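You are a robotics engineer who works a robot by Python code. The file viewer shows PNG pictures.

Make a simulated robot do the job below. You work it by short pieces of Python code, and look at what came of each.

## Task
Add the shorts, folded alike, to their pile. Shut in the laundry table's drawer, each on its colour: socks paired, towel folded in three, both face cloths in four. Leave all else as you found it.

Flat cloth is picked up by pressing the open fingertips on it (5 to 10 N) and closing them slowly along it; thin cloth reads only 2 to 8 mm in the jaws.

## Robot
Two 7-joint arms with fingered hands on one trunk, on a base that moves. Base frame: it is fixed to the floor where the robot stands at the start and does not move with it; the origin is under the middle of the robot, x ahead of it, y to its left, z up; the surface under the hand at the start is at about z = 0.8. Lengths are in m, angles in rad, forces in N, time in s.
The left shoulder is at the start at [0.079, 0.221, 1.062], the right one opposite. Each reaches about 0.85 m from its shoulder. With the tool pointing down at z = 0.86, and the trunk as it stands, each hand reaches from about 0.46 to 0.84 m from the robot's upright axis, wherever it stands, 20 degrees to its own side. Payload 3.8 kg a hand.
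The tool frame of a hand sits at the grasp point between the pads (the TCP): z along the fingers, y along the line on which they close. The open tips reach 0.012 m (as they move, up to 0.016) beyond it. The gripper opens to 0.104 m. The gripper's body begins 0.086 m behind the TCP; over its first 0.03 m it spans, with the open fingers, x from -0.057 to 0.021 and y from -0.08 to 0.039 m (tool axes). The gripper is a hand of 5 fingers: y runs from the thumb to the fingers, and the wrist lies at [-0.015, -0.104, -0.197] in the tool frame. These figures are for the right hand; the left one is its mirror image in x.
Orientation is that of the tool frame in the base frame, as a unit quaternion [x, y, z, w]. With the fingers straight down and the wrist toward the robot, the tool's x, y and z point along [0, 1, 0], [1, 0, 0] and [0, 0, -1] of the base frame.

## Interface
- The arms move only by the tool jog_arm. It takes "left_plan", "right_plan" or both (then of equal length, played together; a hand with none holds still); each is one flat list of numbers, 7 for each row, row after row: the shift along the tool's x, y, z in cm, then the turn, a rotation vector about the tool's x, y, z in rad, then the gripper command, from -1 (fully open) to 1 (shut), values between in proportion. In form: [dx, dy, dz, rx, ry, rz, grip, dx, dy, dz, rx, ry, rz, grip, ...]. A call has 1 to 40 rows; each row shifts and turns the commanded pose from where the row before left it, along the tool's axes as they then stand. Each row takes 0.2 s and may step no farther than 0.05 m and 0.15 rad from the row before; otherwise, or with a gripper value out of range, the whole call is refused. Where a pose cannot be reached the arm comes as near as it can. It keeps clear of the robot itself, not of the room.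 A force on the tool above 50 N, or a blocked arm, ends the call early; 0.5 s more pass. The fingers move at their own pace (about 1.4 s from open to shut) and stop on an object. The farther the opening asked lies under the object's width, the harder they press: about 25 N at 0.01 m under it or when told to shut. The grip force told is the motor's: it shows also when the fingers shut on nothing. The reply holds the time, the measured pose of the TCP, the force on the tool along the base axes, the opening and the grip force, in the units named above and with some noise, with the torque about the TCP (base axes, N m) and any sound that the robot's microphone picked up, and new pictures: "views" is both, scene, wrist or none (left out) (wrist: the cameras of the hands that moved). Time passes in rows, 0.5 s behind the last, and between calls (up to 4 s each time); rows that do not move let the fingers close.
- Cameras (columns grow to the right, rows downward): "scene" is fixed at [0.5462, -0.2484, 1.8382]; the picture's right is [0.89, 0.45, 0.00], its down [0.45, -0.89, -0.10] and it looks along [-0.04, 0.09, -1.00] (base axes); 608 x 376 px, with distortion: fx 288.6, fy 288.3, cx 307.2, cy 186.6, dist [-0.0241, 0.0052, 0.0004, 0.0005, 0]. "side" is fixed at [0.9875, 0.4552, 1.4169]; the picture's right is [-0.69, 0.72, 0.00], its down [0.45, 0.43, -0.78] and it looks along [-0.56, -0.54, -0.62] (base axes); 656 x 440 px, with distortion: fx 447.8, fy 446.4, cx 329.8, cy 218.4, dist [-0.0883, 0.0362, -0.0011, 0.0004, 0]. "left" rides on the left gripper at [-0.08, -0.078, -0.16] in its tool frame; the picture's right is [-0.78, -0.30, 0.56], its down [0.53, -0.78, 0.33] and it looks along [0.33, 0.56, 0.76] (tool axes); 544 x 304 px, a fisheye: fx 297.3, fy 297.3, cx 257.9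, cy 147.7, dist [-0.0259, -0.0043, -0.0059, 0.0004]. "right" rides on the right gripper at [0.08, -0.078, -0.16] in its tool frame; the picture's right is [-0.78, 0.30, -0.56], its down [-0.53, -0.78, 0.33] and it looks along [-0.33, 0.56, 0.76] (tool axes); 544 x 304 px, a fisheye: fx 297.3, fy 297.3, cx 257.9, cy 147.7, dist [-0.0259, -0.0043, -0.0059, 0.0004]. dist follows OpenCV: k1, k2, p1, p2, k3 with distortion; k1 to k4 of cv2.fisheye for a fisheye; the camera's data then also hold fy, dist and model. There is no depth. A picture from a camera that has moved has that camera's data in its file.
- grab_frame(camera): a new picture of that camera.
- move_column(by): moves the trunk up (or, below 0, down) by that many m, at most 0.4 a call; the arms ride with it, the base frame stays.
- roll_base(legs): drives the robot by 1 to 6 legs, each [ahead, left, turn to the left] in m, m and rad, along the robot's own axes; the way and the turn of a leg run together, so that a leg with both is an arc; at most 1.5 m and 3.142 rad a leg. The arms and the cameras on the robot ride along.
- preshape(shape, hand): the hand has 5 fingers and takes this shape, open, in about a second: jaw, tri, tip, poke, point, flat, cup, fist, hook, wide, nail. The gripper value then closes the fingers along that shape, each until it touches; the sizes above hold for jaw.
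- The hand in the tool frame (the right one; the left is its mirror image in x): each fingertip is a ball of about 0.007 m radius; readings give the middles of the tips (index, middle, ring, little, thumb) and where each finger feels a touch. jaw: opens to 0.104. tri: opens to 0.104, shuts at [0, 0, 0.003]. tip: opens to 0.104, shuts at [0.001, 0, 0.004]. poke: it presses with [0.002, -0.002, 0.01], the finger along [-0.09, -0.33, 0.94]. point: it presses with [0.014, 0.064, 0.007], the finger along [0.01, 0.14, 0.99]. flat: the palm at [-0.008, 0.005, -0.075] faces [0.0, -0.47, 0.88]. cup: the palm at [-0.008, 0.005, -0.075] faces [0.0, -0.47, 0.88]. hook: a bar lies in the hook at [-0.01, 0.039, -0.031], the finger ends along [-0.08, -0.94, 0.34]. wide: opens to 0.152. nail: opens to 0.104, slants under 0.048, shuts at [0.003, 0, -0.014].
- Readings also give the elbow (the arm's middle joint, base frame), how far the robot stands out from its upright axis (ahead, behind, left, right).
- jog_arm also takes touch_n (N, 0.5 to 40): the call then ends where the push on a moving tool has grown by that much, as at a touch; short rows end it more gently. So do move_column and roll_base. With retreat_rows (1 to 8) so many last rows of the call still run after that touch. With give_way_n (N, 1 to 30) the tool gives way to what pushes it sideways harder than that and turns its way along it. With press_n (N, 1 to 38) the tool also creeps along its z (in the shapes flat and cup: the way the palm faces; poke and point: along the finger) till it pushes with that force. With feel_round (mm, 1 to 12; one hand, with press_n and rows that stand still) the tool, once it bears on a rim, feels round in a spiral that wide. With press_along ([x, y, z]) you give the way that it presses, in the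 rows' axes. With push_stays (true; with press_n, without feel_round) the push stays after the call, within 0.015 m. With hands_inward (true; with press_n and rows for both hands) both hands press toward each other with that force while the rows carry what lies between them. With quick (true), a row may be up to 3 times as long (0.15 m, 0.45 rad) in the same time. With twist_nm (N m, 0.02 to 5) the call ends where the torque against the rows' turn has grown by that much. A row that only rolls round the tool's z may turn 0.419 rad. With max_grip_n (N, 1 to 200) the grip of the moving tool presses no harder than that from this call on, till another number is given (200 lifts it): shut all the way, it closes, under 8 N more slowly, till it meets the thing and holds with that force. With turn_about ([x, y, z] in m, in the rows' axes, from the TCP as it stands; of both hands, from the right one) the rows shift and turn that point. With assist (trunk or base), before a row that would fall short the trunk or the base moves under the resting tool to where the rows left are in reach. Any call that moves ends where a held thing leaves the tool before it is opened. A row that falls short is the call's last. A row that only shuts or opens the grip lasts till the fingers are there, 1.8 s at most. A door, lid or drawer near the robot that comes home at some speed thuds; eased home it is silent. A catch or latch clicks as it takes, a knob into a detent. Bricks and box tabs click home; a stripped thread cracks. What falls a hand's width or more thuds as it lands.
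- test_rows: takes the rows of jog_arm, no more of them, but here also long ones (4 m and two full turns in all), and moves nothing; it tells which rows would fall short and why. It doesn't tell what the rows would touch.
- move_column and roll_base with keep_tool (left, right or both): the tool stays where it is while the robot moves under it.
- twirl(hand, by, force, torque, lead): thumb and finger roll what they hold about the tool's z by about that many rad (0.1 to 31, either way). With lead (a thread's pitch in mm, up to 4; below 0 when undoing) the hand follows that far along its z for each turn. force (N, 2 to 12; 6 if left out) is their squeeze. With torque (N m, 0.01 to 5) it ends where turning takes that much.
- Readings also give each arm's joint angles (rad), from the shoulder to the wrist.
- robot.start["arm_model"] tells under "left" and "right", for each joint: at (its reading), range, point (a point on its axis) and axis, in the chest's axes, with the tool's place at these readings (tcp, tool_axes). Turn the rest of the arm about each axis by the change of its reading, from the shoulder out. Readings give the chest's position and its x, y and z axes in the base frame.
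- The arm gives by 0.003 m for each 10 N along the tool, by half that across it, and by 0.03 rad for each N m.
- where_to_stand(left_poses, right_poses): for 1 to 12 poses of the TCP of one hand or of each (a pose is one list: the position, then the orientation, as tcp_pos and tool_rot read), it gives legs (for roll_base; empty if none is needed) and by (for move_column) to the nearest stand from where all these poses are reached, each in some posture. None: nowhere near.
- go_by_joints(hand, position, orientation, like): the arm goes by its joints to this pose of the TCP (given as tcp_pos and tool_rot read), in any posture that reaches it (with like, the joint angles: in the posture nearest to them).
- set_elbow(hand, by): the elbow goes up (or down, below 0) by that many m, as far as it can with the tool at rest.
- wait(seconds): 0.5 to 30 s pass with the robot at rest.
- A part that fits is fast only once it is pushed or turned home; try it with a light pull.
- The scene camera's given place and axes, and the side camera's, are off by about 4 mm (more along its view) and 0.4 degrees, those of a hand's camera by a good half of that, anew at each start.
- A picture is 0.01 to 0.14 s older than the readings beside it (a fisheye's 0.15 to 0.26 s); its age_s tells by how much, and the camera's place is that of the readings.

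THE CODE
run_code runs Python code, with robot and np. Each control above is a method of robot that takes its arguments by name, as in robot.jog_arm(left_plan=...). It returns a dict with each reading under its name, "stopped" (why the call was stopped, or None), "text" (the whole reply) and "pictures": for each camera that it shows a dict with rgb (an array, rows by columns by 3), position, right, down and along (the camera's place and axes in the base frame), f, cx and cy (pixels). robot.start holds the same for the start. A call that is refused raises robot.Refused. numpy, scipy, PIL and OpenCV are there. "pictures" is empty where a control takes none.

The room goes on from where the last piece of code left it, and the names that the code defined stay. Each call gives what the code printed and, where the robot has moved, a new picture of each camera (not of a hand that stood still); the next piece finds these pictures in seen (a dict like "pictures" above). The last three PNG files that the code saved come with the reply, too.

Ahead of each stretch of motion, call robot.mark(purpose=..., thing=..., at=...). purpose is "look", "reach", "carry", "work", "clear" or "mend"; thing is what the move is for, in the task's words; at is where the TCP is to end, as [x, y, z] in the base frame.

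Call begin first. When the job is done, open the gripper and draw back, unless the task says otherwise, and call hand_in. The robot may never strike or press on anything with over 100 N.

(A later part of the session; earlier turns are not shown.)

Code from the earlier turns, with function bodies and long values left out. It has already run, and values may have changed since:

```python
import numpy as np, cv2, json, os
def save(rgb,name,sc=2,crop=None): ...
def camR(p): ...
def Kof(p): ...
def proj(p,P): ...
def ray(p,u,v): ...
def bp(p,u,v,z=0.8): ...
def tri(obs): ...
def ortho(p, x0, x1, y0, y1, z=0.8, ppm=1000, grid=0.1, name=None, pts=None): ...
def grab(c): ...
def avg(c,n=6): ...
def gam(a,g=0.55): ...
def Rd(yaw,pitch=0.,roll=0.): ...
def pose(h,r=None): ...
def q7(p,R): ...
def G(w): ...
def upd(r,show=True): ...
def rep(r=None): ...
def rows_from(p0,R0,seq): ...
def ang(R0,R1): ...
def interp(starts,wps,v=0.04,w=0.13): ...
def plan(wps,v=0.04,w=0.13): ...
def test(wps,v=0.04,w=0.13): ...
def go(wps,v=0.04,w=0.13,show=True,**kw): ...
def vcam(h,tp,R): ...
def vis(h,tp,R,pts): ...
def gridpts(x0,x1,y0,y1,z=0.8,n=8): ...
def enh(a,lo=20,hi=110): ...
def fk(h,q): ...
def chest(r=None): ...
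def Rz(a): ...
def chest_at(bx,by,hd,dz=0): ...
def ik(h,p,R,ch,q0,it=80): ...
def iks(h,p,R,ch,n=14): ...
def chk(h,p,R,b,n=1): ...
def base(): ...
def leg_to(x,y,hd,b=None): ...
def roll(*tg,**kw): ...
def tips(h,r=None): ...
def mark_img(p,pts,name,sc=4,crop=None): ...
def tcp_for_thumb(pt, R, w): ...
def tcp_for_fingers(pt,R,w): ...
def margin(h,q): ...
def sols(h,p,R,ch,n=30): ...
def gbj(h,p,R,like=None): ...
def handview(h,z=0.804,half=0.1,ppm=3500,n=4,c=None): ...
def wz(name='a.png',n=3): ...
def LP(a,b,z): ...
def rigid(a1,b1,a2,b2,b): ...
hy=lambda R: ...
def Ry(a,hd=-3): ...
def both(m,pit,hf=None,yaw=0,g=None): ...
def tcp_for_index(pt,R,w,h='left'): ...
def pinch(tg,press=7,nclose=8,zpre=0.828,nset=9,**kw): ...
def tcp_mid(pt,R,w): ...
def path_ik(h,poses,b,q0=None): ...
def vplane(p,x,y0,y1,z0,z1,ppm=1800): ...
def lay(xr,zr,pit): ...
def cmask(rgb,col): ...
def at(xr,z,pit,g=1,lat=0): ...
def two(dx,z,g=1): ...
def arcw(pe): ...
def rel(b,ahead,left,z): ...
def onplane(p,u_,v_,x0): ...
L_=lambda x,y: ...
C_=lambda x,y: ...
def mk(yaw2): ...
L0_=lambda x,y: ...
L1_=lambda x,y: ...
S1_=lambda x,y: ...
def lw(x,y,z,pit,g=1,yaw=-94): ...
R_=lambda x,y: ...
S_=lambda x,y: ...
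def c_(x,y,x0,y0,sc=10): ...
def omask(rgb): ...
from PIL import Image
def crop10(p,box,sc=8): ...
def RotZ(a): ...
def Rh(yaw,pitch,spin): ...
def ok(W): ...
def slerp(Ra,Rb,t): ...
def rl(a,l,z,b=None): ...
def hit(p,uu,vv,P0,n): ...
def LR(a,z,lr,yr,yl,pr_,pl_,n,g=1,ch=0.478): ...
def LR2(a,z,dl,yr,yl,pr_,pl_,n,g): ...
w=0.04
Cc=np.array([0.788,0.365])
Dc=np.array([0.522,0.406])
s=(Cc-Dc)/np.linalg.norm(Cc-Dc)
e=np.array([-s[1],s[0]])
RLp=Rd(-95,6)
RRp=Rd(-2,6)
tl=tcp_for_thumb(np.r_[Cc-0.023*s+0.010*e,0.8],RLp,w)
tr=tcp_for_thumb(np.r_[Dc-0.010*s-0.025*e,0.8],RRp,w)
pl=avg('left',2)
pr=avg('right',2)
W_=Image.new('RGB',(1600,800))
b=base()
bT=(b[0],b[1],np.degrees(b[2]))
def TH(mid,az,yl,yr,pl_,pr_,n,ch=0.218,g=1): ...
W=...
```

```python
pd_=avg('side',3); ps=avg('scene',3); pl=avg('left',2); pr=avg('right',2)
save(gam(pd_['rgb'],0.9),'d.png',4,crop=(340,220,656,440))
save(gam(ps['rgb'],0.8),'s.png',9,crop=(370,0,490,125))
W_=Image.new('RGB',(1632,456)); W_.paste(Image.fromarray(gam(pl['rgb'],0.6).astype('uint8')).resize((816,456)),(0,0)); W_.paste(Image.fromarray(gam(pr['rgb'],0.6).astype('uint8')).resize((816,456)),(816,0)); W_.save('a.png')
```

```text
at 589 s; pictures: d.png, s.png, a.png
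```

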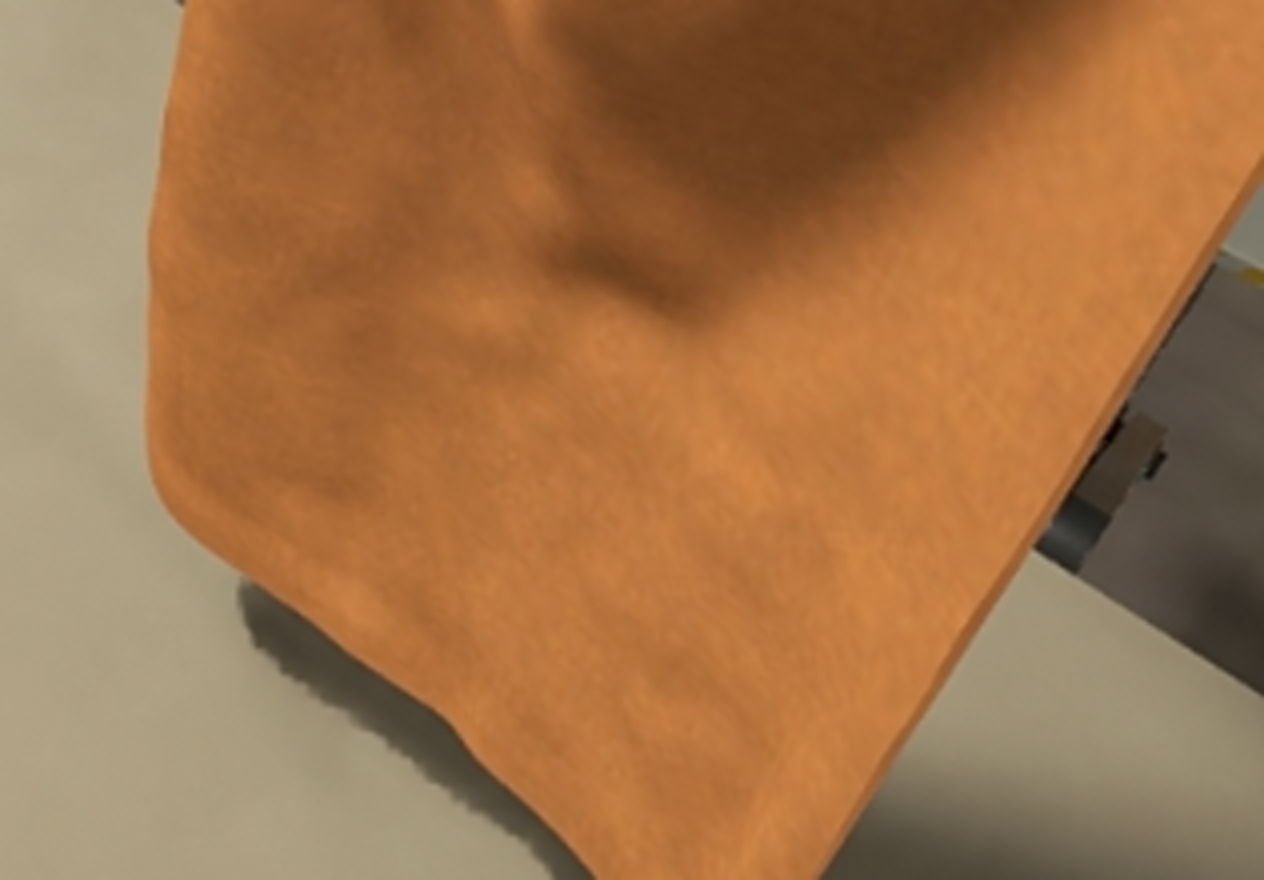

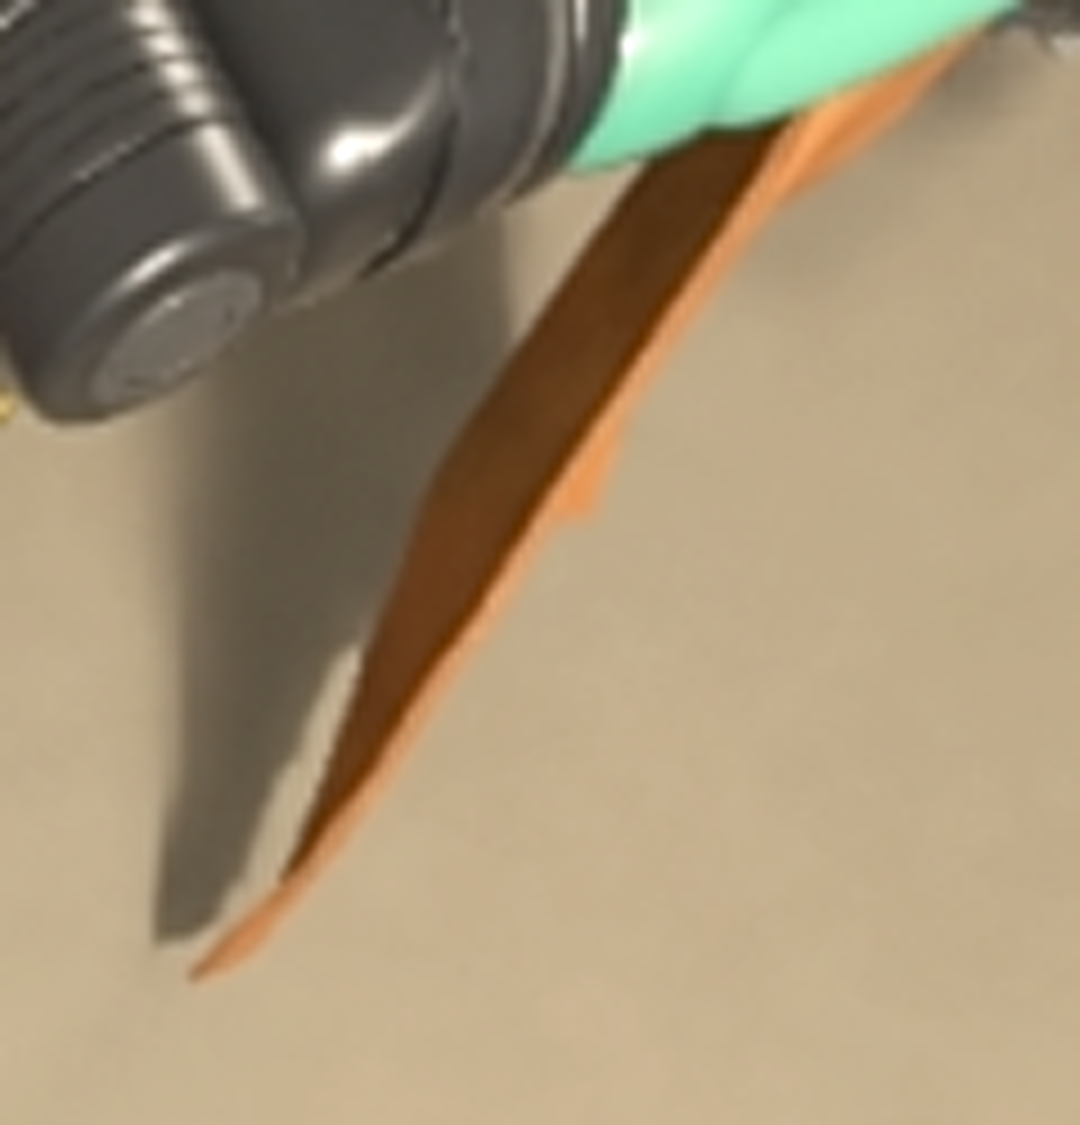

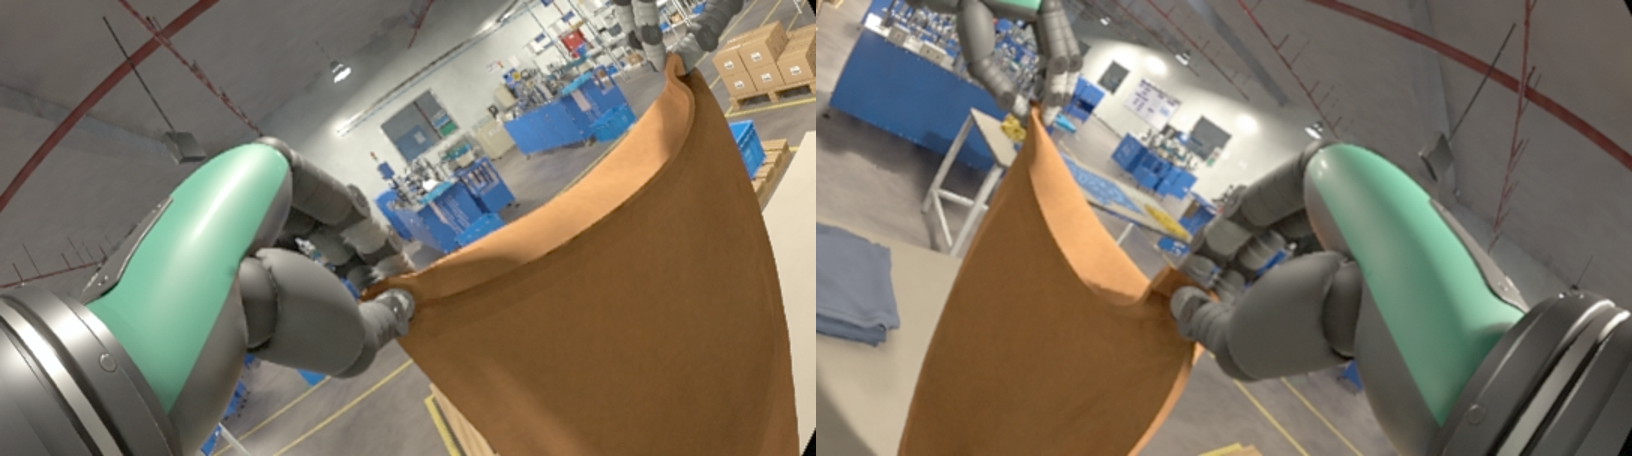

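```python
def T2(a,z,yl,yr,pl_,pr_,n,ch=0.222,g=1,lat=0.0):
    hd=bT[2]; m=rl(a,lat,z)
    return TH(m,hd+90,hd+yl,hd+yr,pl_,pr_,n,ch,g)
robot.mark(purpose='work',thing='towel (drape it over the front edge)',at=[0.345,0.37,1.21])
r=roll((-0.185,0.41,-4))
b=base(); bT=(b[0],b[1],np.degrees(b[2]))
W=[T2(0.525,1.29,-26,55,44,42,4),T2(0.525,1.21,-26,55,38,36,4)]
if ok(W): r=go(W,max_grip_n=15)
```

```text
t 591.8 stopped: None base [-0.1888, 0.4081, -0.075] chest [-0.1473, 0.4076, 1.0742]
  left [0.3454 0.4768 1.3709] yaw -28.9 z [ 0.65 -0.35 -0.67] F [0.6, 0.5, -0.1] w 0.0086 gf 15.5 elb [0.0535, 0.8264, 1.2197]
  right [0.3271 0.2628 1.3717] yaw 50.8 z [ 0.45  0.56 -0.7 ] F [0.2, 0.1, -0.7] w 0.0066 gf 14.8 elb [0.1045, 0.0171, 1.1267]
t 594.2 stopped: None base [-0.1888, 0.4081, -0.075] chest [-0.1487, 0.4086, 1.0755]
  left [0.341  0.4798 1.2091] yaw -30.3 z [ 0.53 -0.31 -0.79] F [0.2, 0.7, -0.6] w 0.0085 gf 15.1 elb [0.0479, 0.8658, 1.1605]
  right [0.3258 0.2586 1.2099] yaw 50.9 z [ 0.37  0.45 -0.81] F [0.2, 0.1, -0.2] w 0.0066 gf 15.1 elb [0.0751, -0.0296, 1.0349]
   | left joints allow a turn about the tool's z of: [3.316, -2.443]
   | right joints allow a turn about the tool's z of: [3.491, -1.92]
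at 594 s; pictures: scene, right, left, side
```

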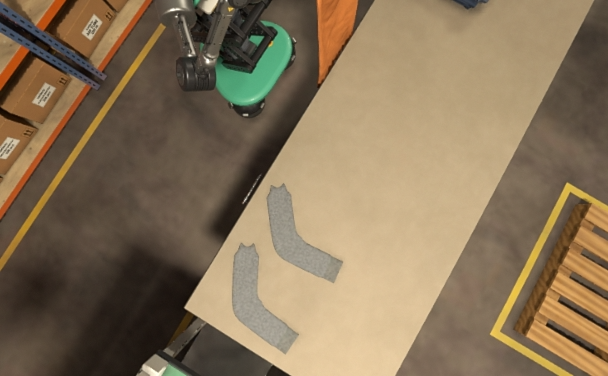

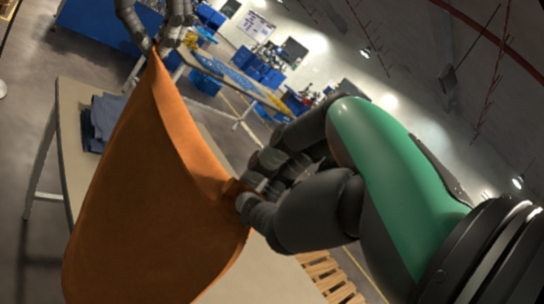

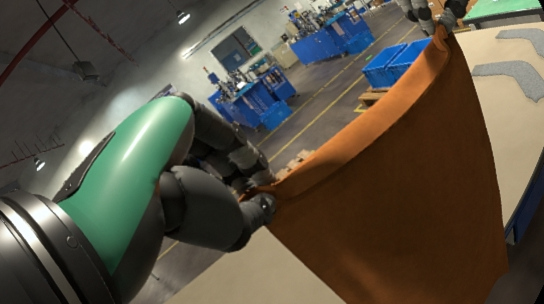

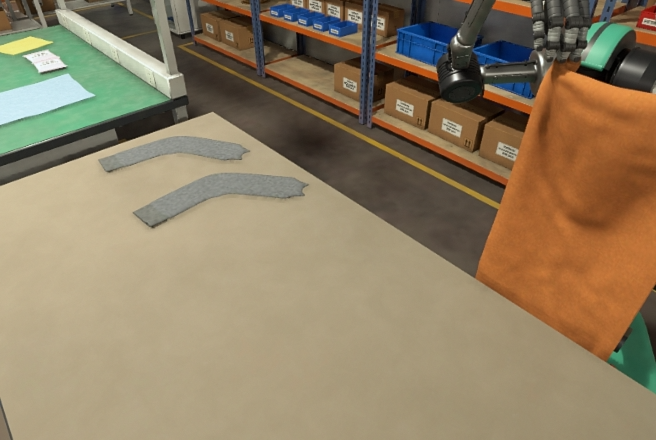

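```python
robot.mark(purpose='work',thing='towel (lay it out lengthwise)',at=[0.70,0.345,1.10])
r=roll((0.0,0.395,-4))
b=base(); bT=(b[0],b[1],np.degrees(b[2]))
W=[T2(0.61,1.145,-26,55,36,34,4),T2(0.685,1.09,-26,55,34,32,4)]
if ok(W): r=go(W,max_grip_n=15)
ps=avg('scene',3); pd_=avg('side',3)
ortho(ps,0.3,0.85,0.1,0.6,z=0.805,ppm=1600,grid=0.05,name='s.png')
ortho(pd_,0.3,0.85,0.1,0.6,z=0.805,ppm=1600,grid=0.05,name='d.png');
```

```text
t 596.7 stopped: None base [-0.0021, 0.4027, -0.062] chest [0.0353, 0.3964, 1.0759]
  left [0.5246 0.4723 1.2101] yaw -29.7 z [ 0.53 -0.3  -0.79] F [-0.7, -0.4, 0.7] w 0.0085 gf 15.1 elb [0.2261, 0.8527, 1.1633]
  right [0.5111 0.2513 1.2113] yaw 51.6 z [ 0.37  0.46 -0.81] F [-0.2, 0.1, -0.7] w 0.0066 gf 14.9 elb [0.2628, -0.036, 1.0371]
t 599.1 stopped: None base [-0.0023, 0.4028, -0.062] chest [0.0352, 0.3974, 1.0746]
  left [0.6888 0.471  1.0896] yaw -29.8 z [ 0.49 -0.28 -0.83] F [0.4, 0.1, 0.6] w 0.0083 gf 14.8 elb [0.2949, 0.8106, 1.1341]
  right [0.6781 0.2502 1.0912] yaw 51.2 z [ 0.33  0.41 -0.85] F [-0.6, 0.1, 0.0] w 0.0065 gf 15.5 elb [0.3059, 0.0265, 1.0128]
   | left joints allow a turn about the tool's z of: [0.175, -2.793]
   | right joints allow a turn about the tool's z of: [2.793, -0.873]
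at 600 s; pictures: scene, right, left, side, s.png, d.png
```

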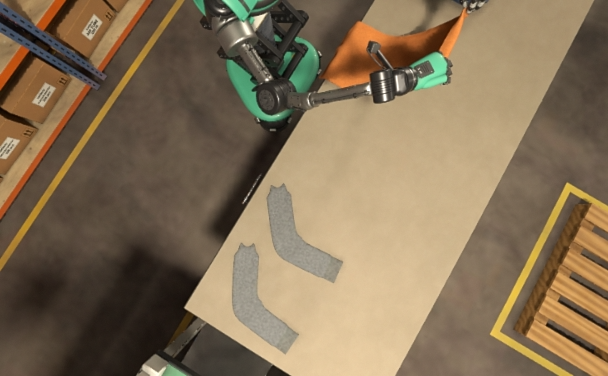

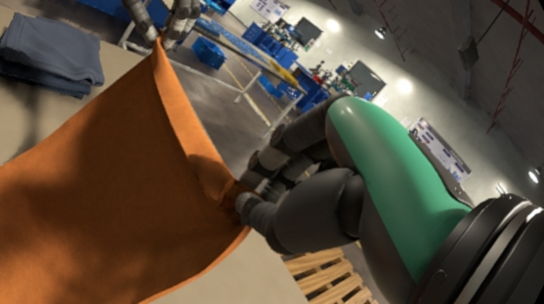

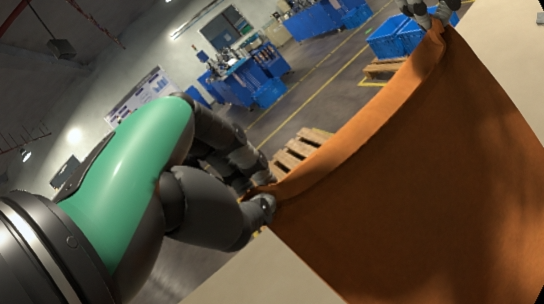

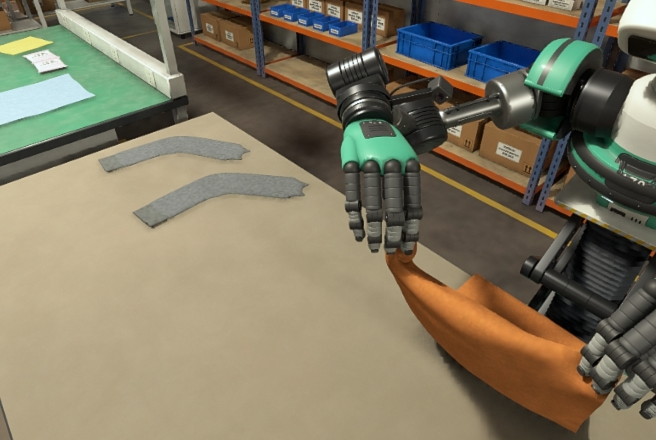

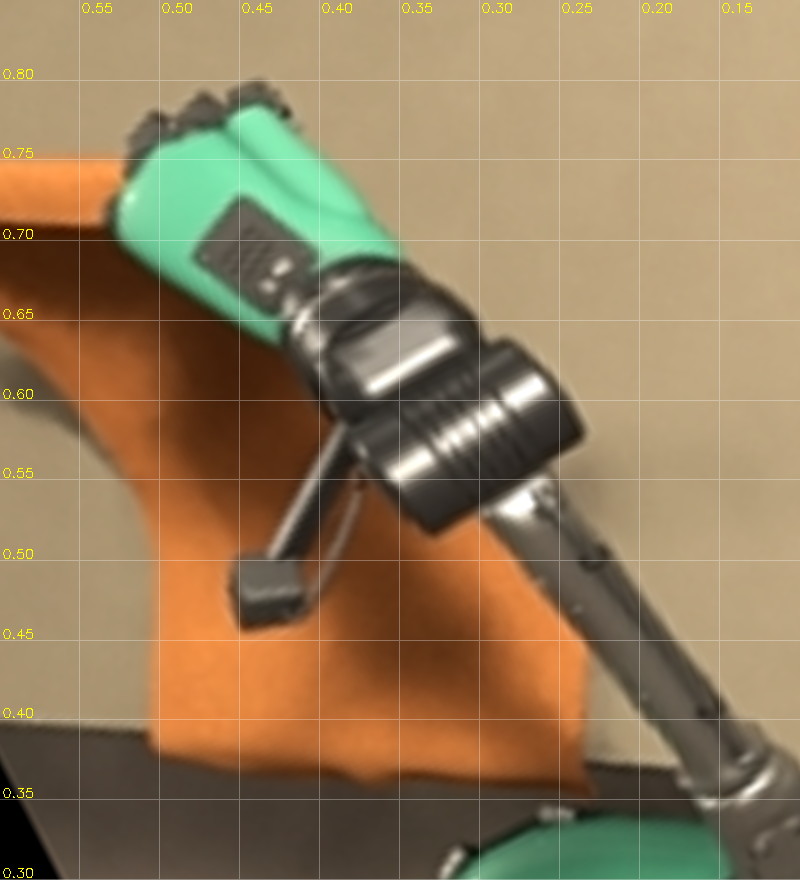

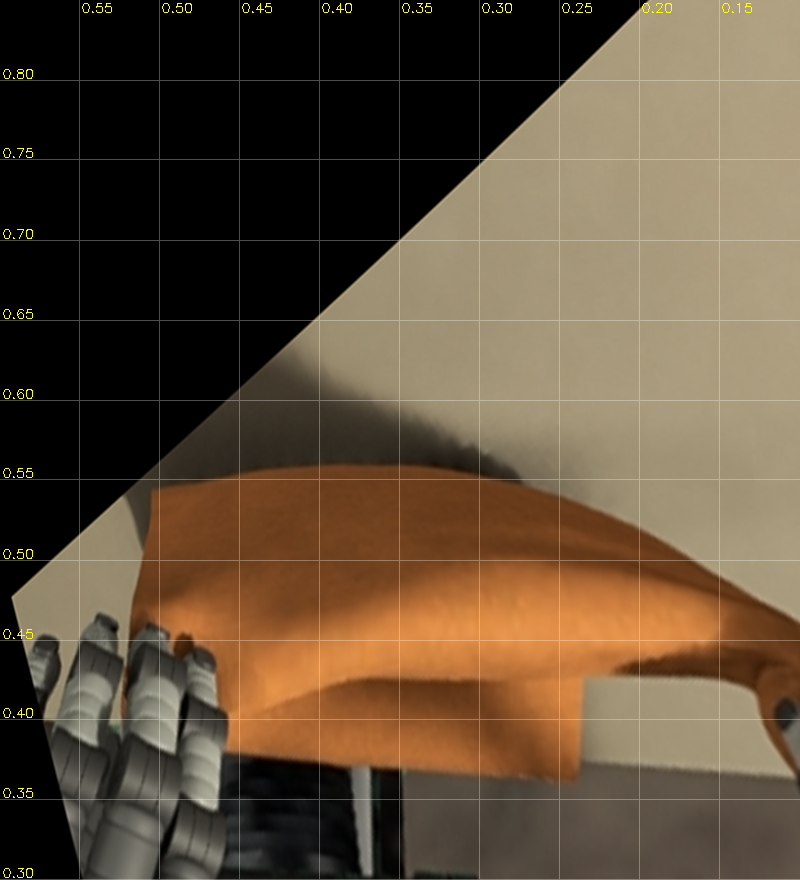

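```python
W=[T2(0.755,1.085,-26,52,38,36,4)]
if ok(W): r=go(W,max_grip_n=15)
ps=avg('scene',3); pd_=avg('side',3)
ortho(ps,0.3,0.85,0.1,0.6,z=0.805,ppm=1600,grid=0.05,name='s.png')
ortho(pd_,0.3,0.85,0.1,0.6,z=0.805,ppm=1600,grid=0.05,name='d.png');
```

```text
t 601.7 stopped: None base [-0.0022, 0.4028, -0.062] chest [0.0356, 0.3973, 1.0745]
  left [0.7587 0.4673 1.088 ] yaw -29.2 z [ 0.53 -0.31 -0.79] F [0.4, -0.5, -0.2] w 0.0083 gf 14.4 elb [0.3253, 0.7755, 1.1291]
  right [0.7429 0.2484 1.0828] yaw 48.7 z [ 0.39  0.45 -0.81] F [0.1, 0.1, 0.3] w 0.0065 gf 14.8 elb [0.3315, 0.0638, 1.0295]
   | left joints allow a turn about the tool's z of: [0.0, -2.094]
   | right joints allow a turn about the tool's z of: [2.269, -0.349]
at 602 s; pictures: scene, right, left, side, s.png, d.png
```

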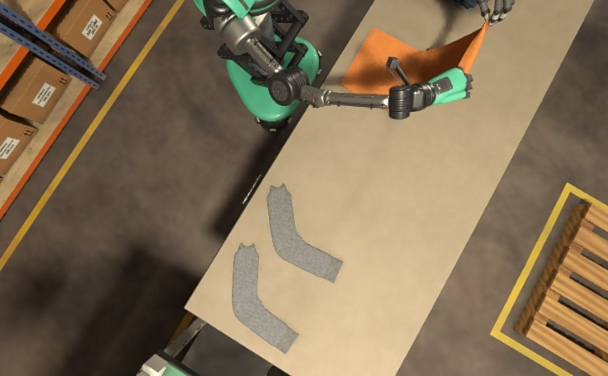

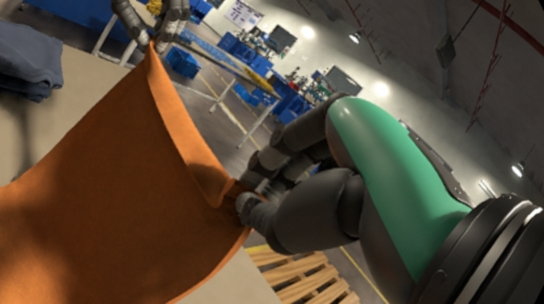

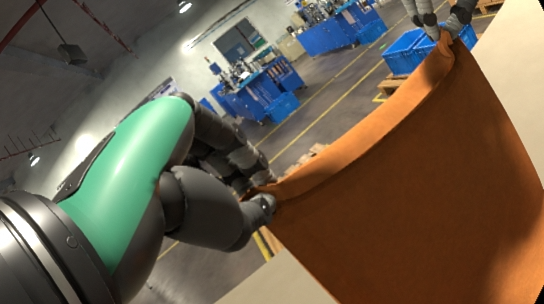

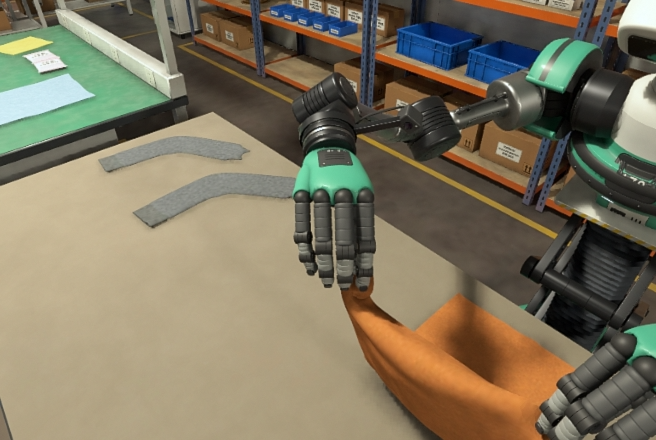

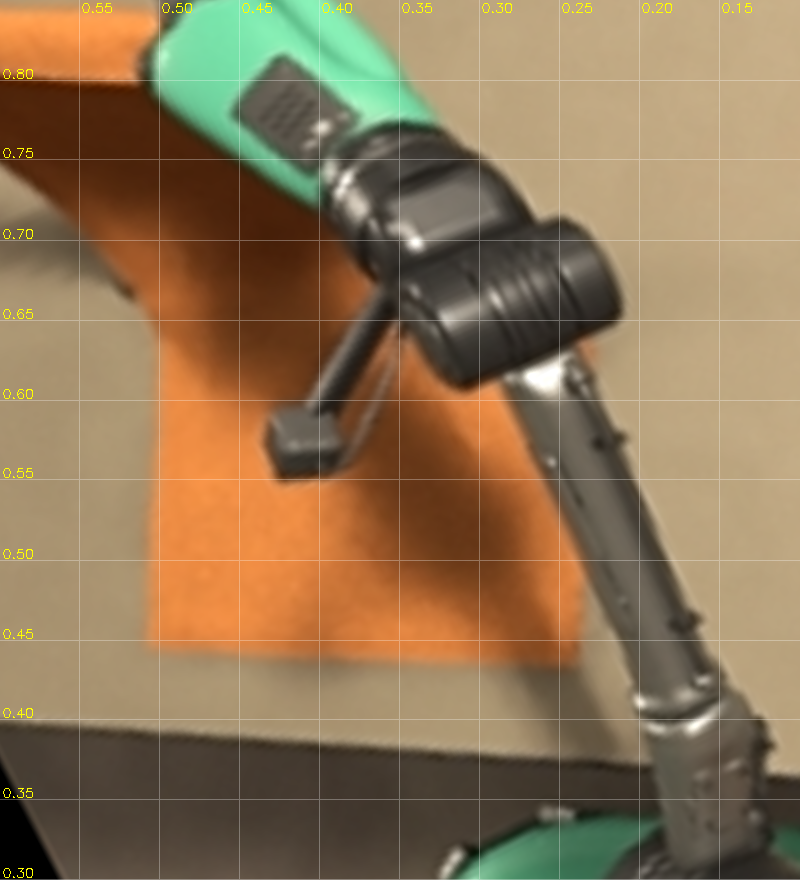

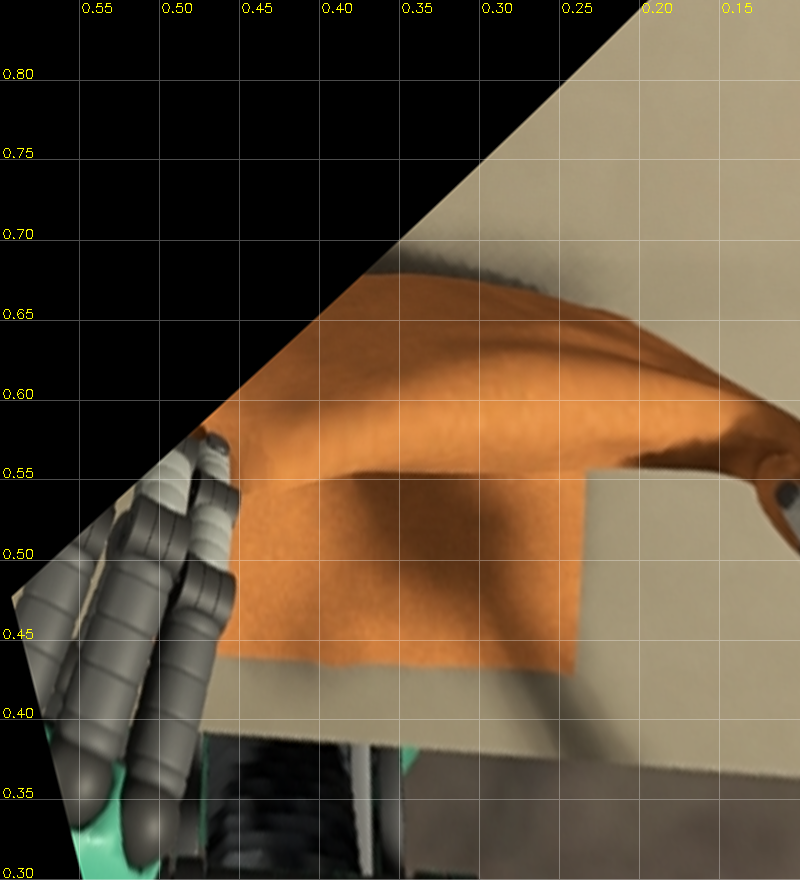

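```python
m0t=np.array([0.4385,0.374]); hdT=-2.8; uT=np.array([np.cos(np.radians(hdT)),np.sin(np.radians(hdT))]); nT=np.array([-uT[1],uT[0]])
def T3(sx,z,yl,yr,pl_,pr_,n,ch=0.222,g=1,lat=0.0):
    m=np.r_[m0t+uT*sx+nT*lat,z]
    return TH(m,hdT+90,hdT+yl,hdT+yr,pl_,pr_,n,ch,g)
W=[T3(0.335,1.03,-26,52,36,34,3),T3(0.345,0.965,-26,52,30,28,4),T3(0.315,0.94,-26,53,24,22,2),T3(0.275,0.915,-26,54,16,16,3),T3(0.243,0.88,-26,55,8,10,3),T3(0.225,0.848,-26,56,2,6,3),T3(0.219,0.83,-26,56,0,4,2)]
if ok(W):
    robot.mark(purpose='work',thing='towel (first fold)',at=np.r_[m0t+uT*0.219,0.83].tolist())
    r=go(W,max_grip_n=15)
ps=avg('scene',3); pd_=avg('side',3)
ortho(ps,0.38,0.88,0.1,0.6,z=0.81,ppm=1600,grid=0.05,name='s.png')
ortho(pd_,0.38,0.88,0.1,0.6,z=0.81,ppm=1600,grid=0.05,name='d.png');
```

```text
t 607.3 stopped: None base [-0.0022, 0.4028, -0.062] chest [0.0355, 0.3974, 1.0748]
  left [0.6643 0.4732 0.8283] yaw -28.8 z [ 0.01  0.01 -1.  ] F [0.1, -1.4, 1.3] w 0.0082 gf 14.8 elb [0.3429, 0.7585, 1.0918]
  right [0.652  0.2499 0.8323] yaw 53.5 z [ 0.04  0.06 -1.  ] F [-1.0, 0.2, 0.6] w 0.0064 gf 15.0 elb [0.2931, 0.0335, 0.9503]
   | left joints allow a turn about the tool's z of: [1.222, -2.094]
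   | right joints allow a turn about the tool's z of: [2.618, -0.698]
at 607 s; pictures: scene, right, left, side, s.png, d.png
```

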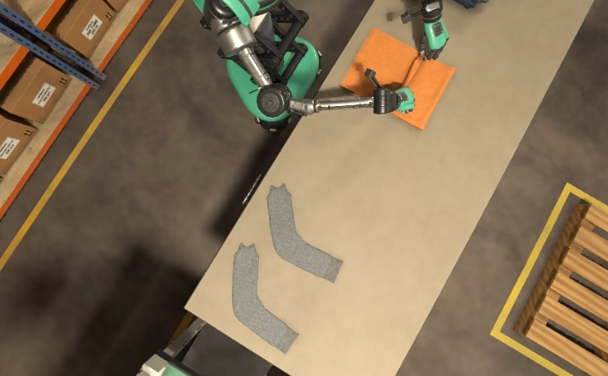

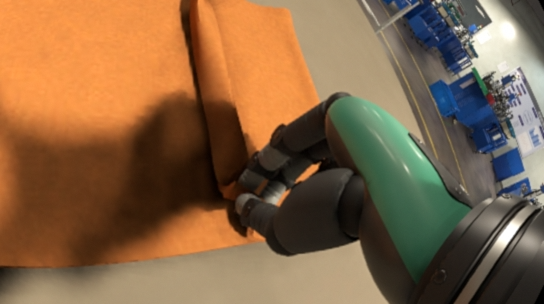

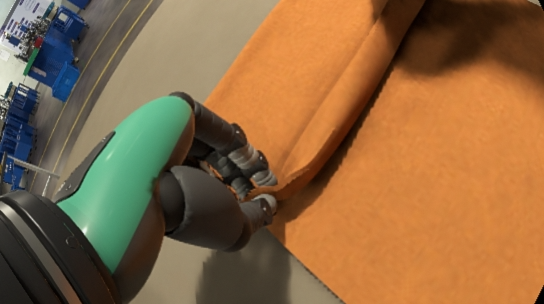

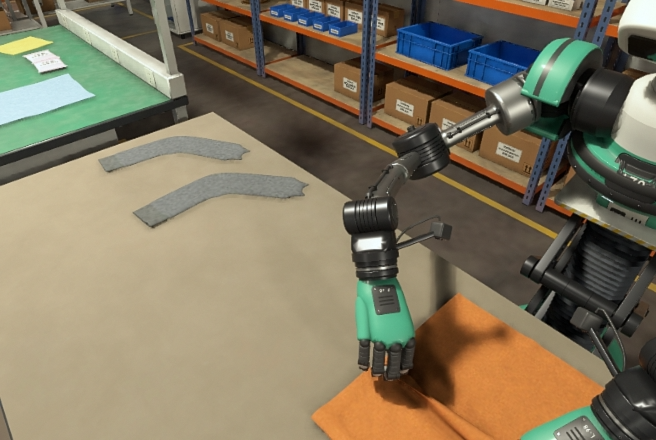

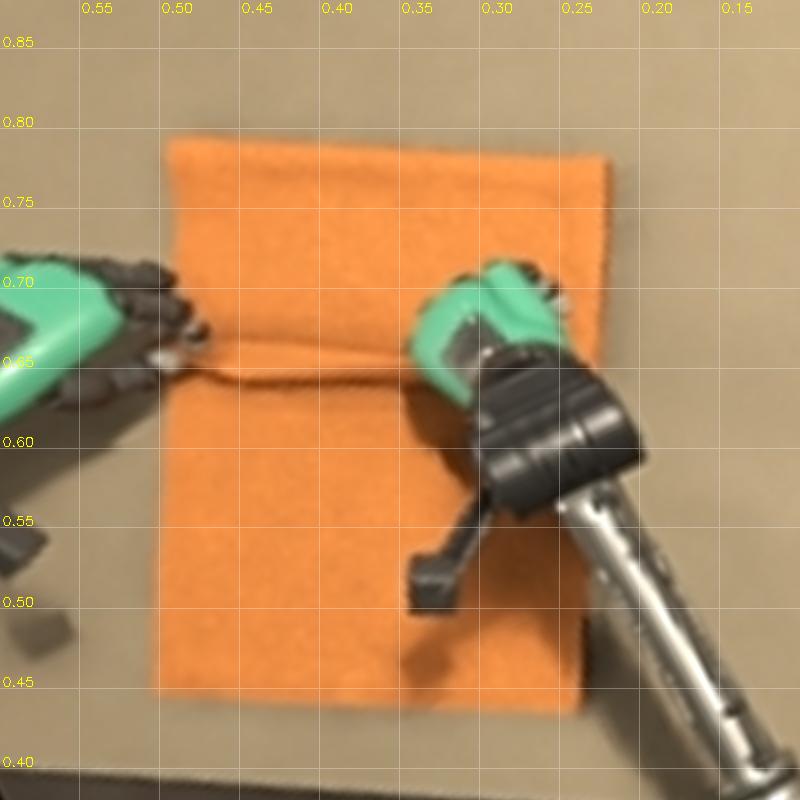

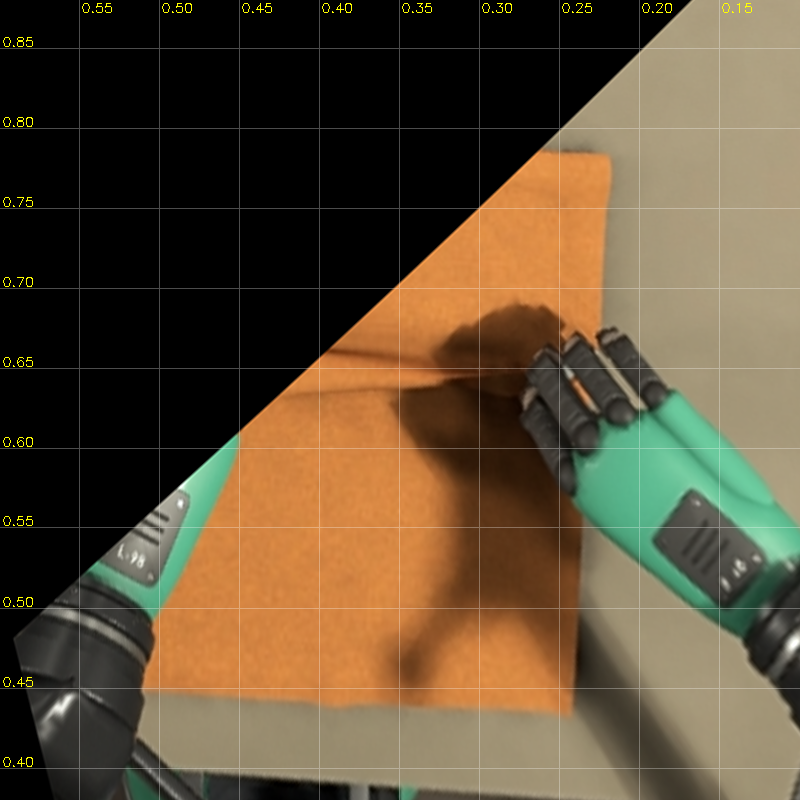

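```python
pl=avg('left',3); pr=avg('right',3)
save(gam(pl['rgb'],0.75),'l.png',4,crop=(160,0,480,280))
save(gam(pr['rgb'],0.75),'r.png',4,crop=(120,0,400,280))
save(gam(pd_['rgb'],0.8),'d.png',5,crop=(300,320,560,440))
```

```text
at 607 s; pictures: l.png, r.png, d.png
```

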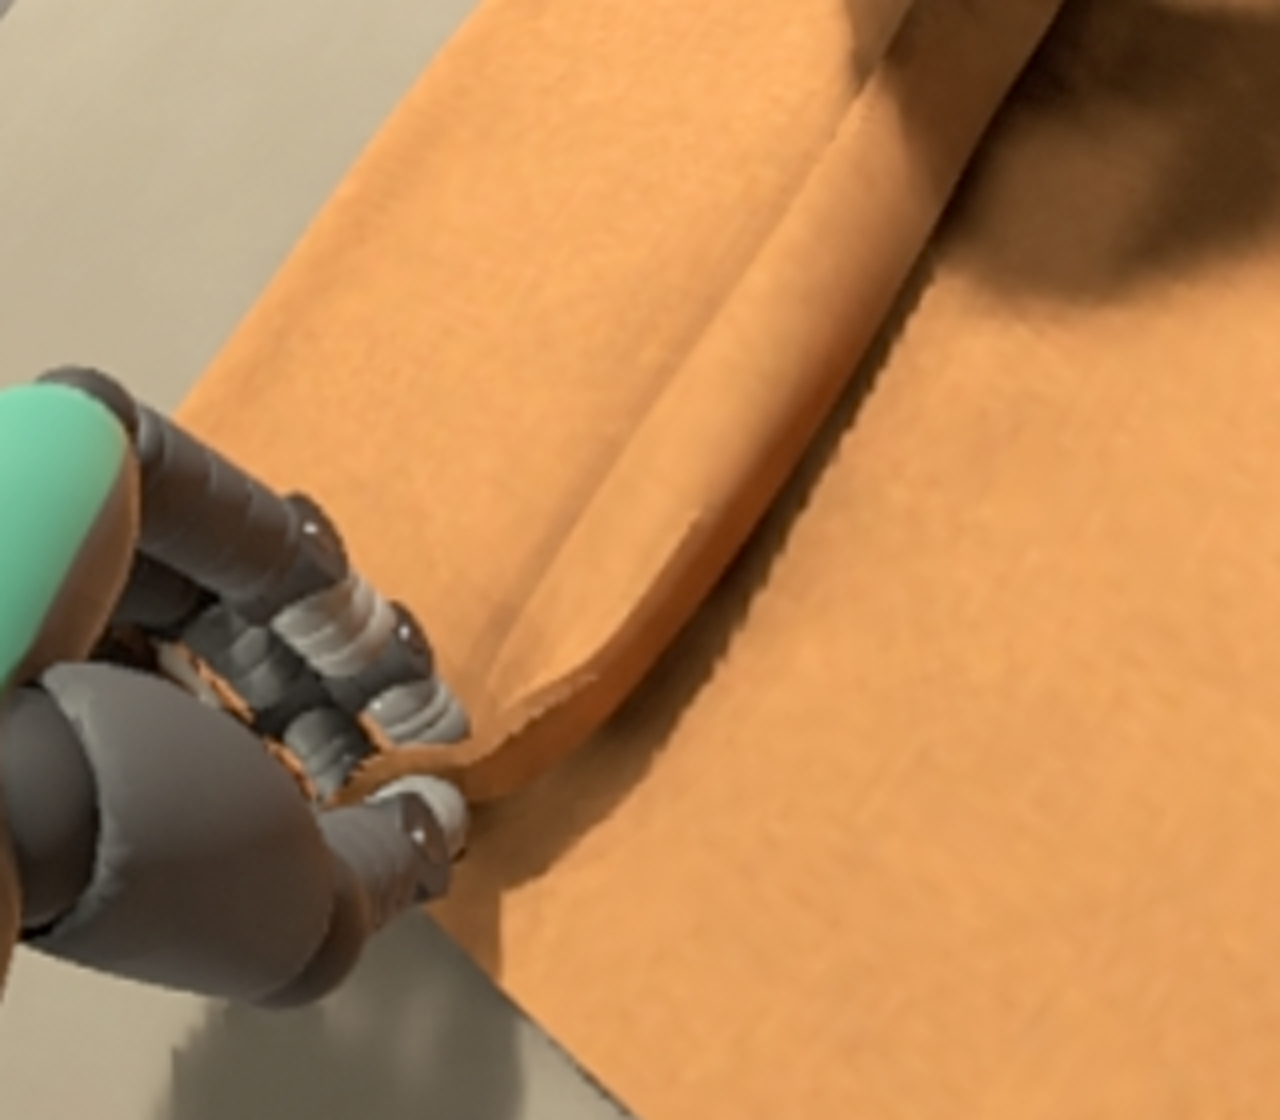

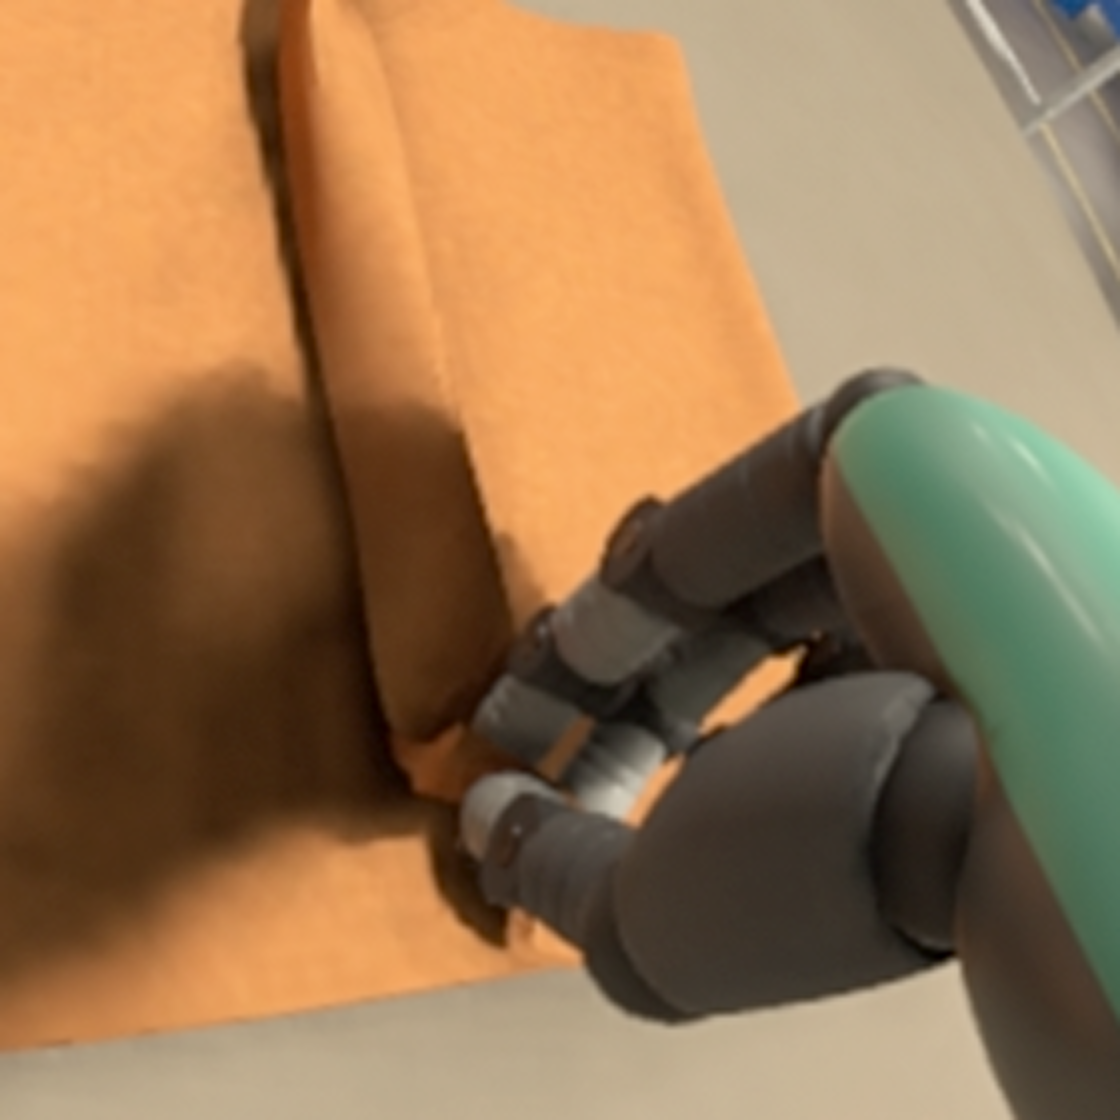

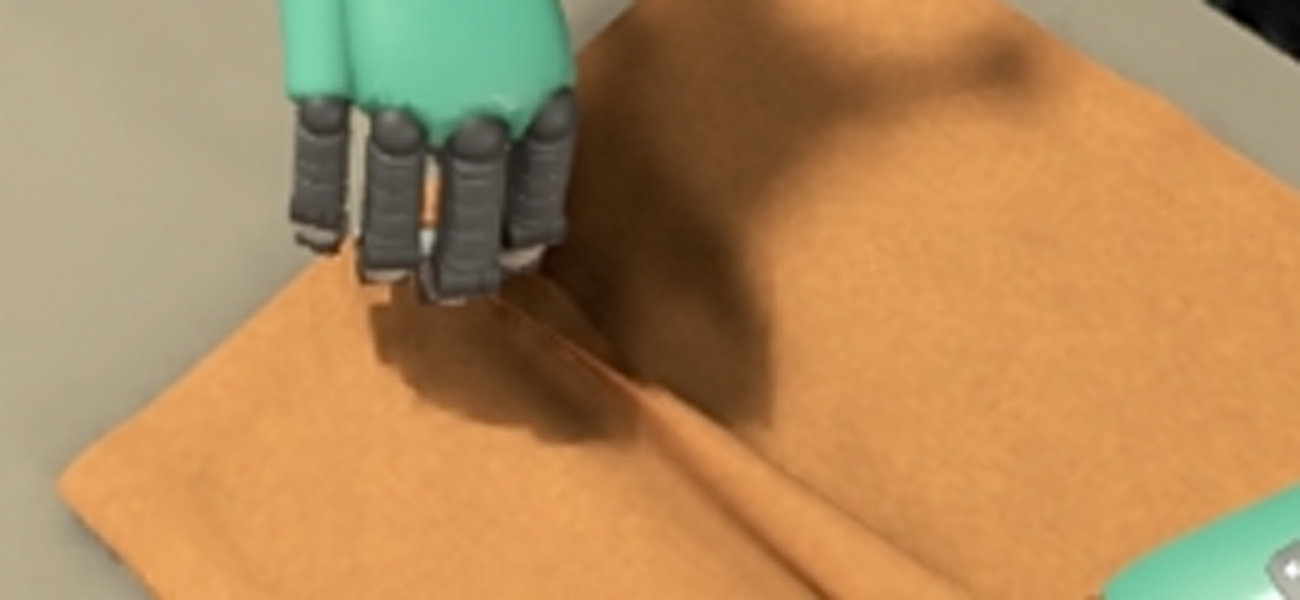

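```python
PL,RLc=pose('left'); PR,RRc=pose('right')
def hdir(R): v=R[:,1].copy(); v[2]=0; return v/np.linalg.norm(v)
W=[{'left':(PL-0.017*hdir(RLc)+[0,0,0.005],RLc,G(0.045)),'right':(PR-0.017*hdir(RRc)+[0,0,0.002],RRc,G(0.045)),'n':4},
   {'left':(PL-0.025*hdir(RLc)+[0,0,0.05],RLc,G(0.045)),'right':(PR-0.025*hdir(RRc)+[0,0,0.047],RRc,G(0.045)),'n':3}]
robot.mark(purpose='clear',thing='towel',at=(PL+[0,0,0.05]).tolist())
if ok(W): r=go(W)
pl=avg('left',3); pr=avg('right',3); ps=avg('scene',3)
save(gam(pl['rgb'],0.75),'l.png',3,crop=(140,0,544,304))
save(gam(pr['rgb'],0.75),'r.png',3,crop=(0,0,400,304))
ortho(ps,0.38,0.88,0.1,0.6,z=0.81,ppm=1600,grid=0.05,name='s.png');
```

```text
t 609.2 stopped: None base [-0.0022, 0.4028, -0.062] chest [0.0351, 0.3968, 1.0756]
  left [0.6427 0.4868 0.8779] yaw -28.8 z [ 0.    0.01 -1.  ] F [-0.5, 0.1, -0.7] w 0.0445 gf 0.0 elb [0.3252, 0.783, 1.1115]
  right [0.6355 0.227  0.879 ] yaw 53.3 z [ 0.04  0.06 -1.  ] F [0.7, 1.4, -0.2] w 0.0441 gf 0.0 elb [0.2841, 0.0131, 0.9686]
   | left joints allow a turn about the tool's z of: [1.571, -2.443]
   | right joints allow a turn about the tool's z of: [2.967, -0.873]
at 609 s; pictures: scene, right, left, side, l.png, r.png, s.png
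```

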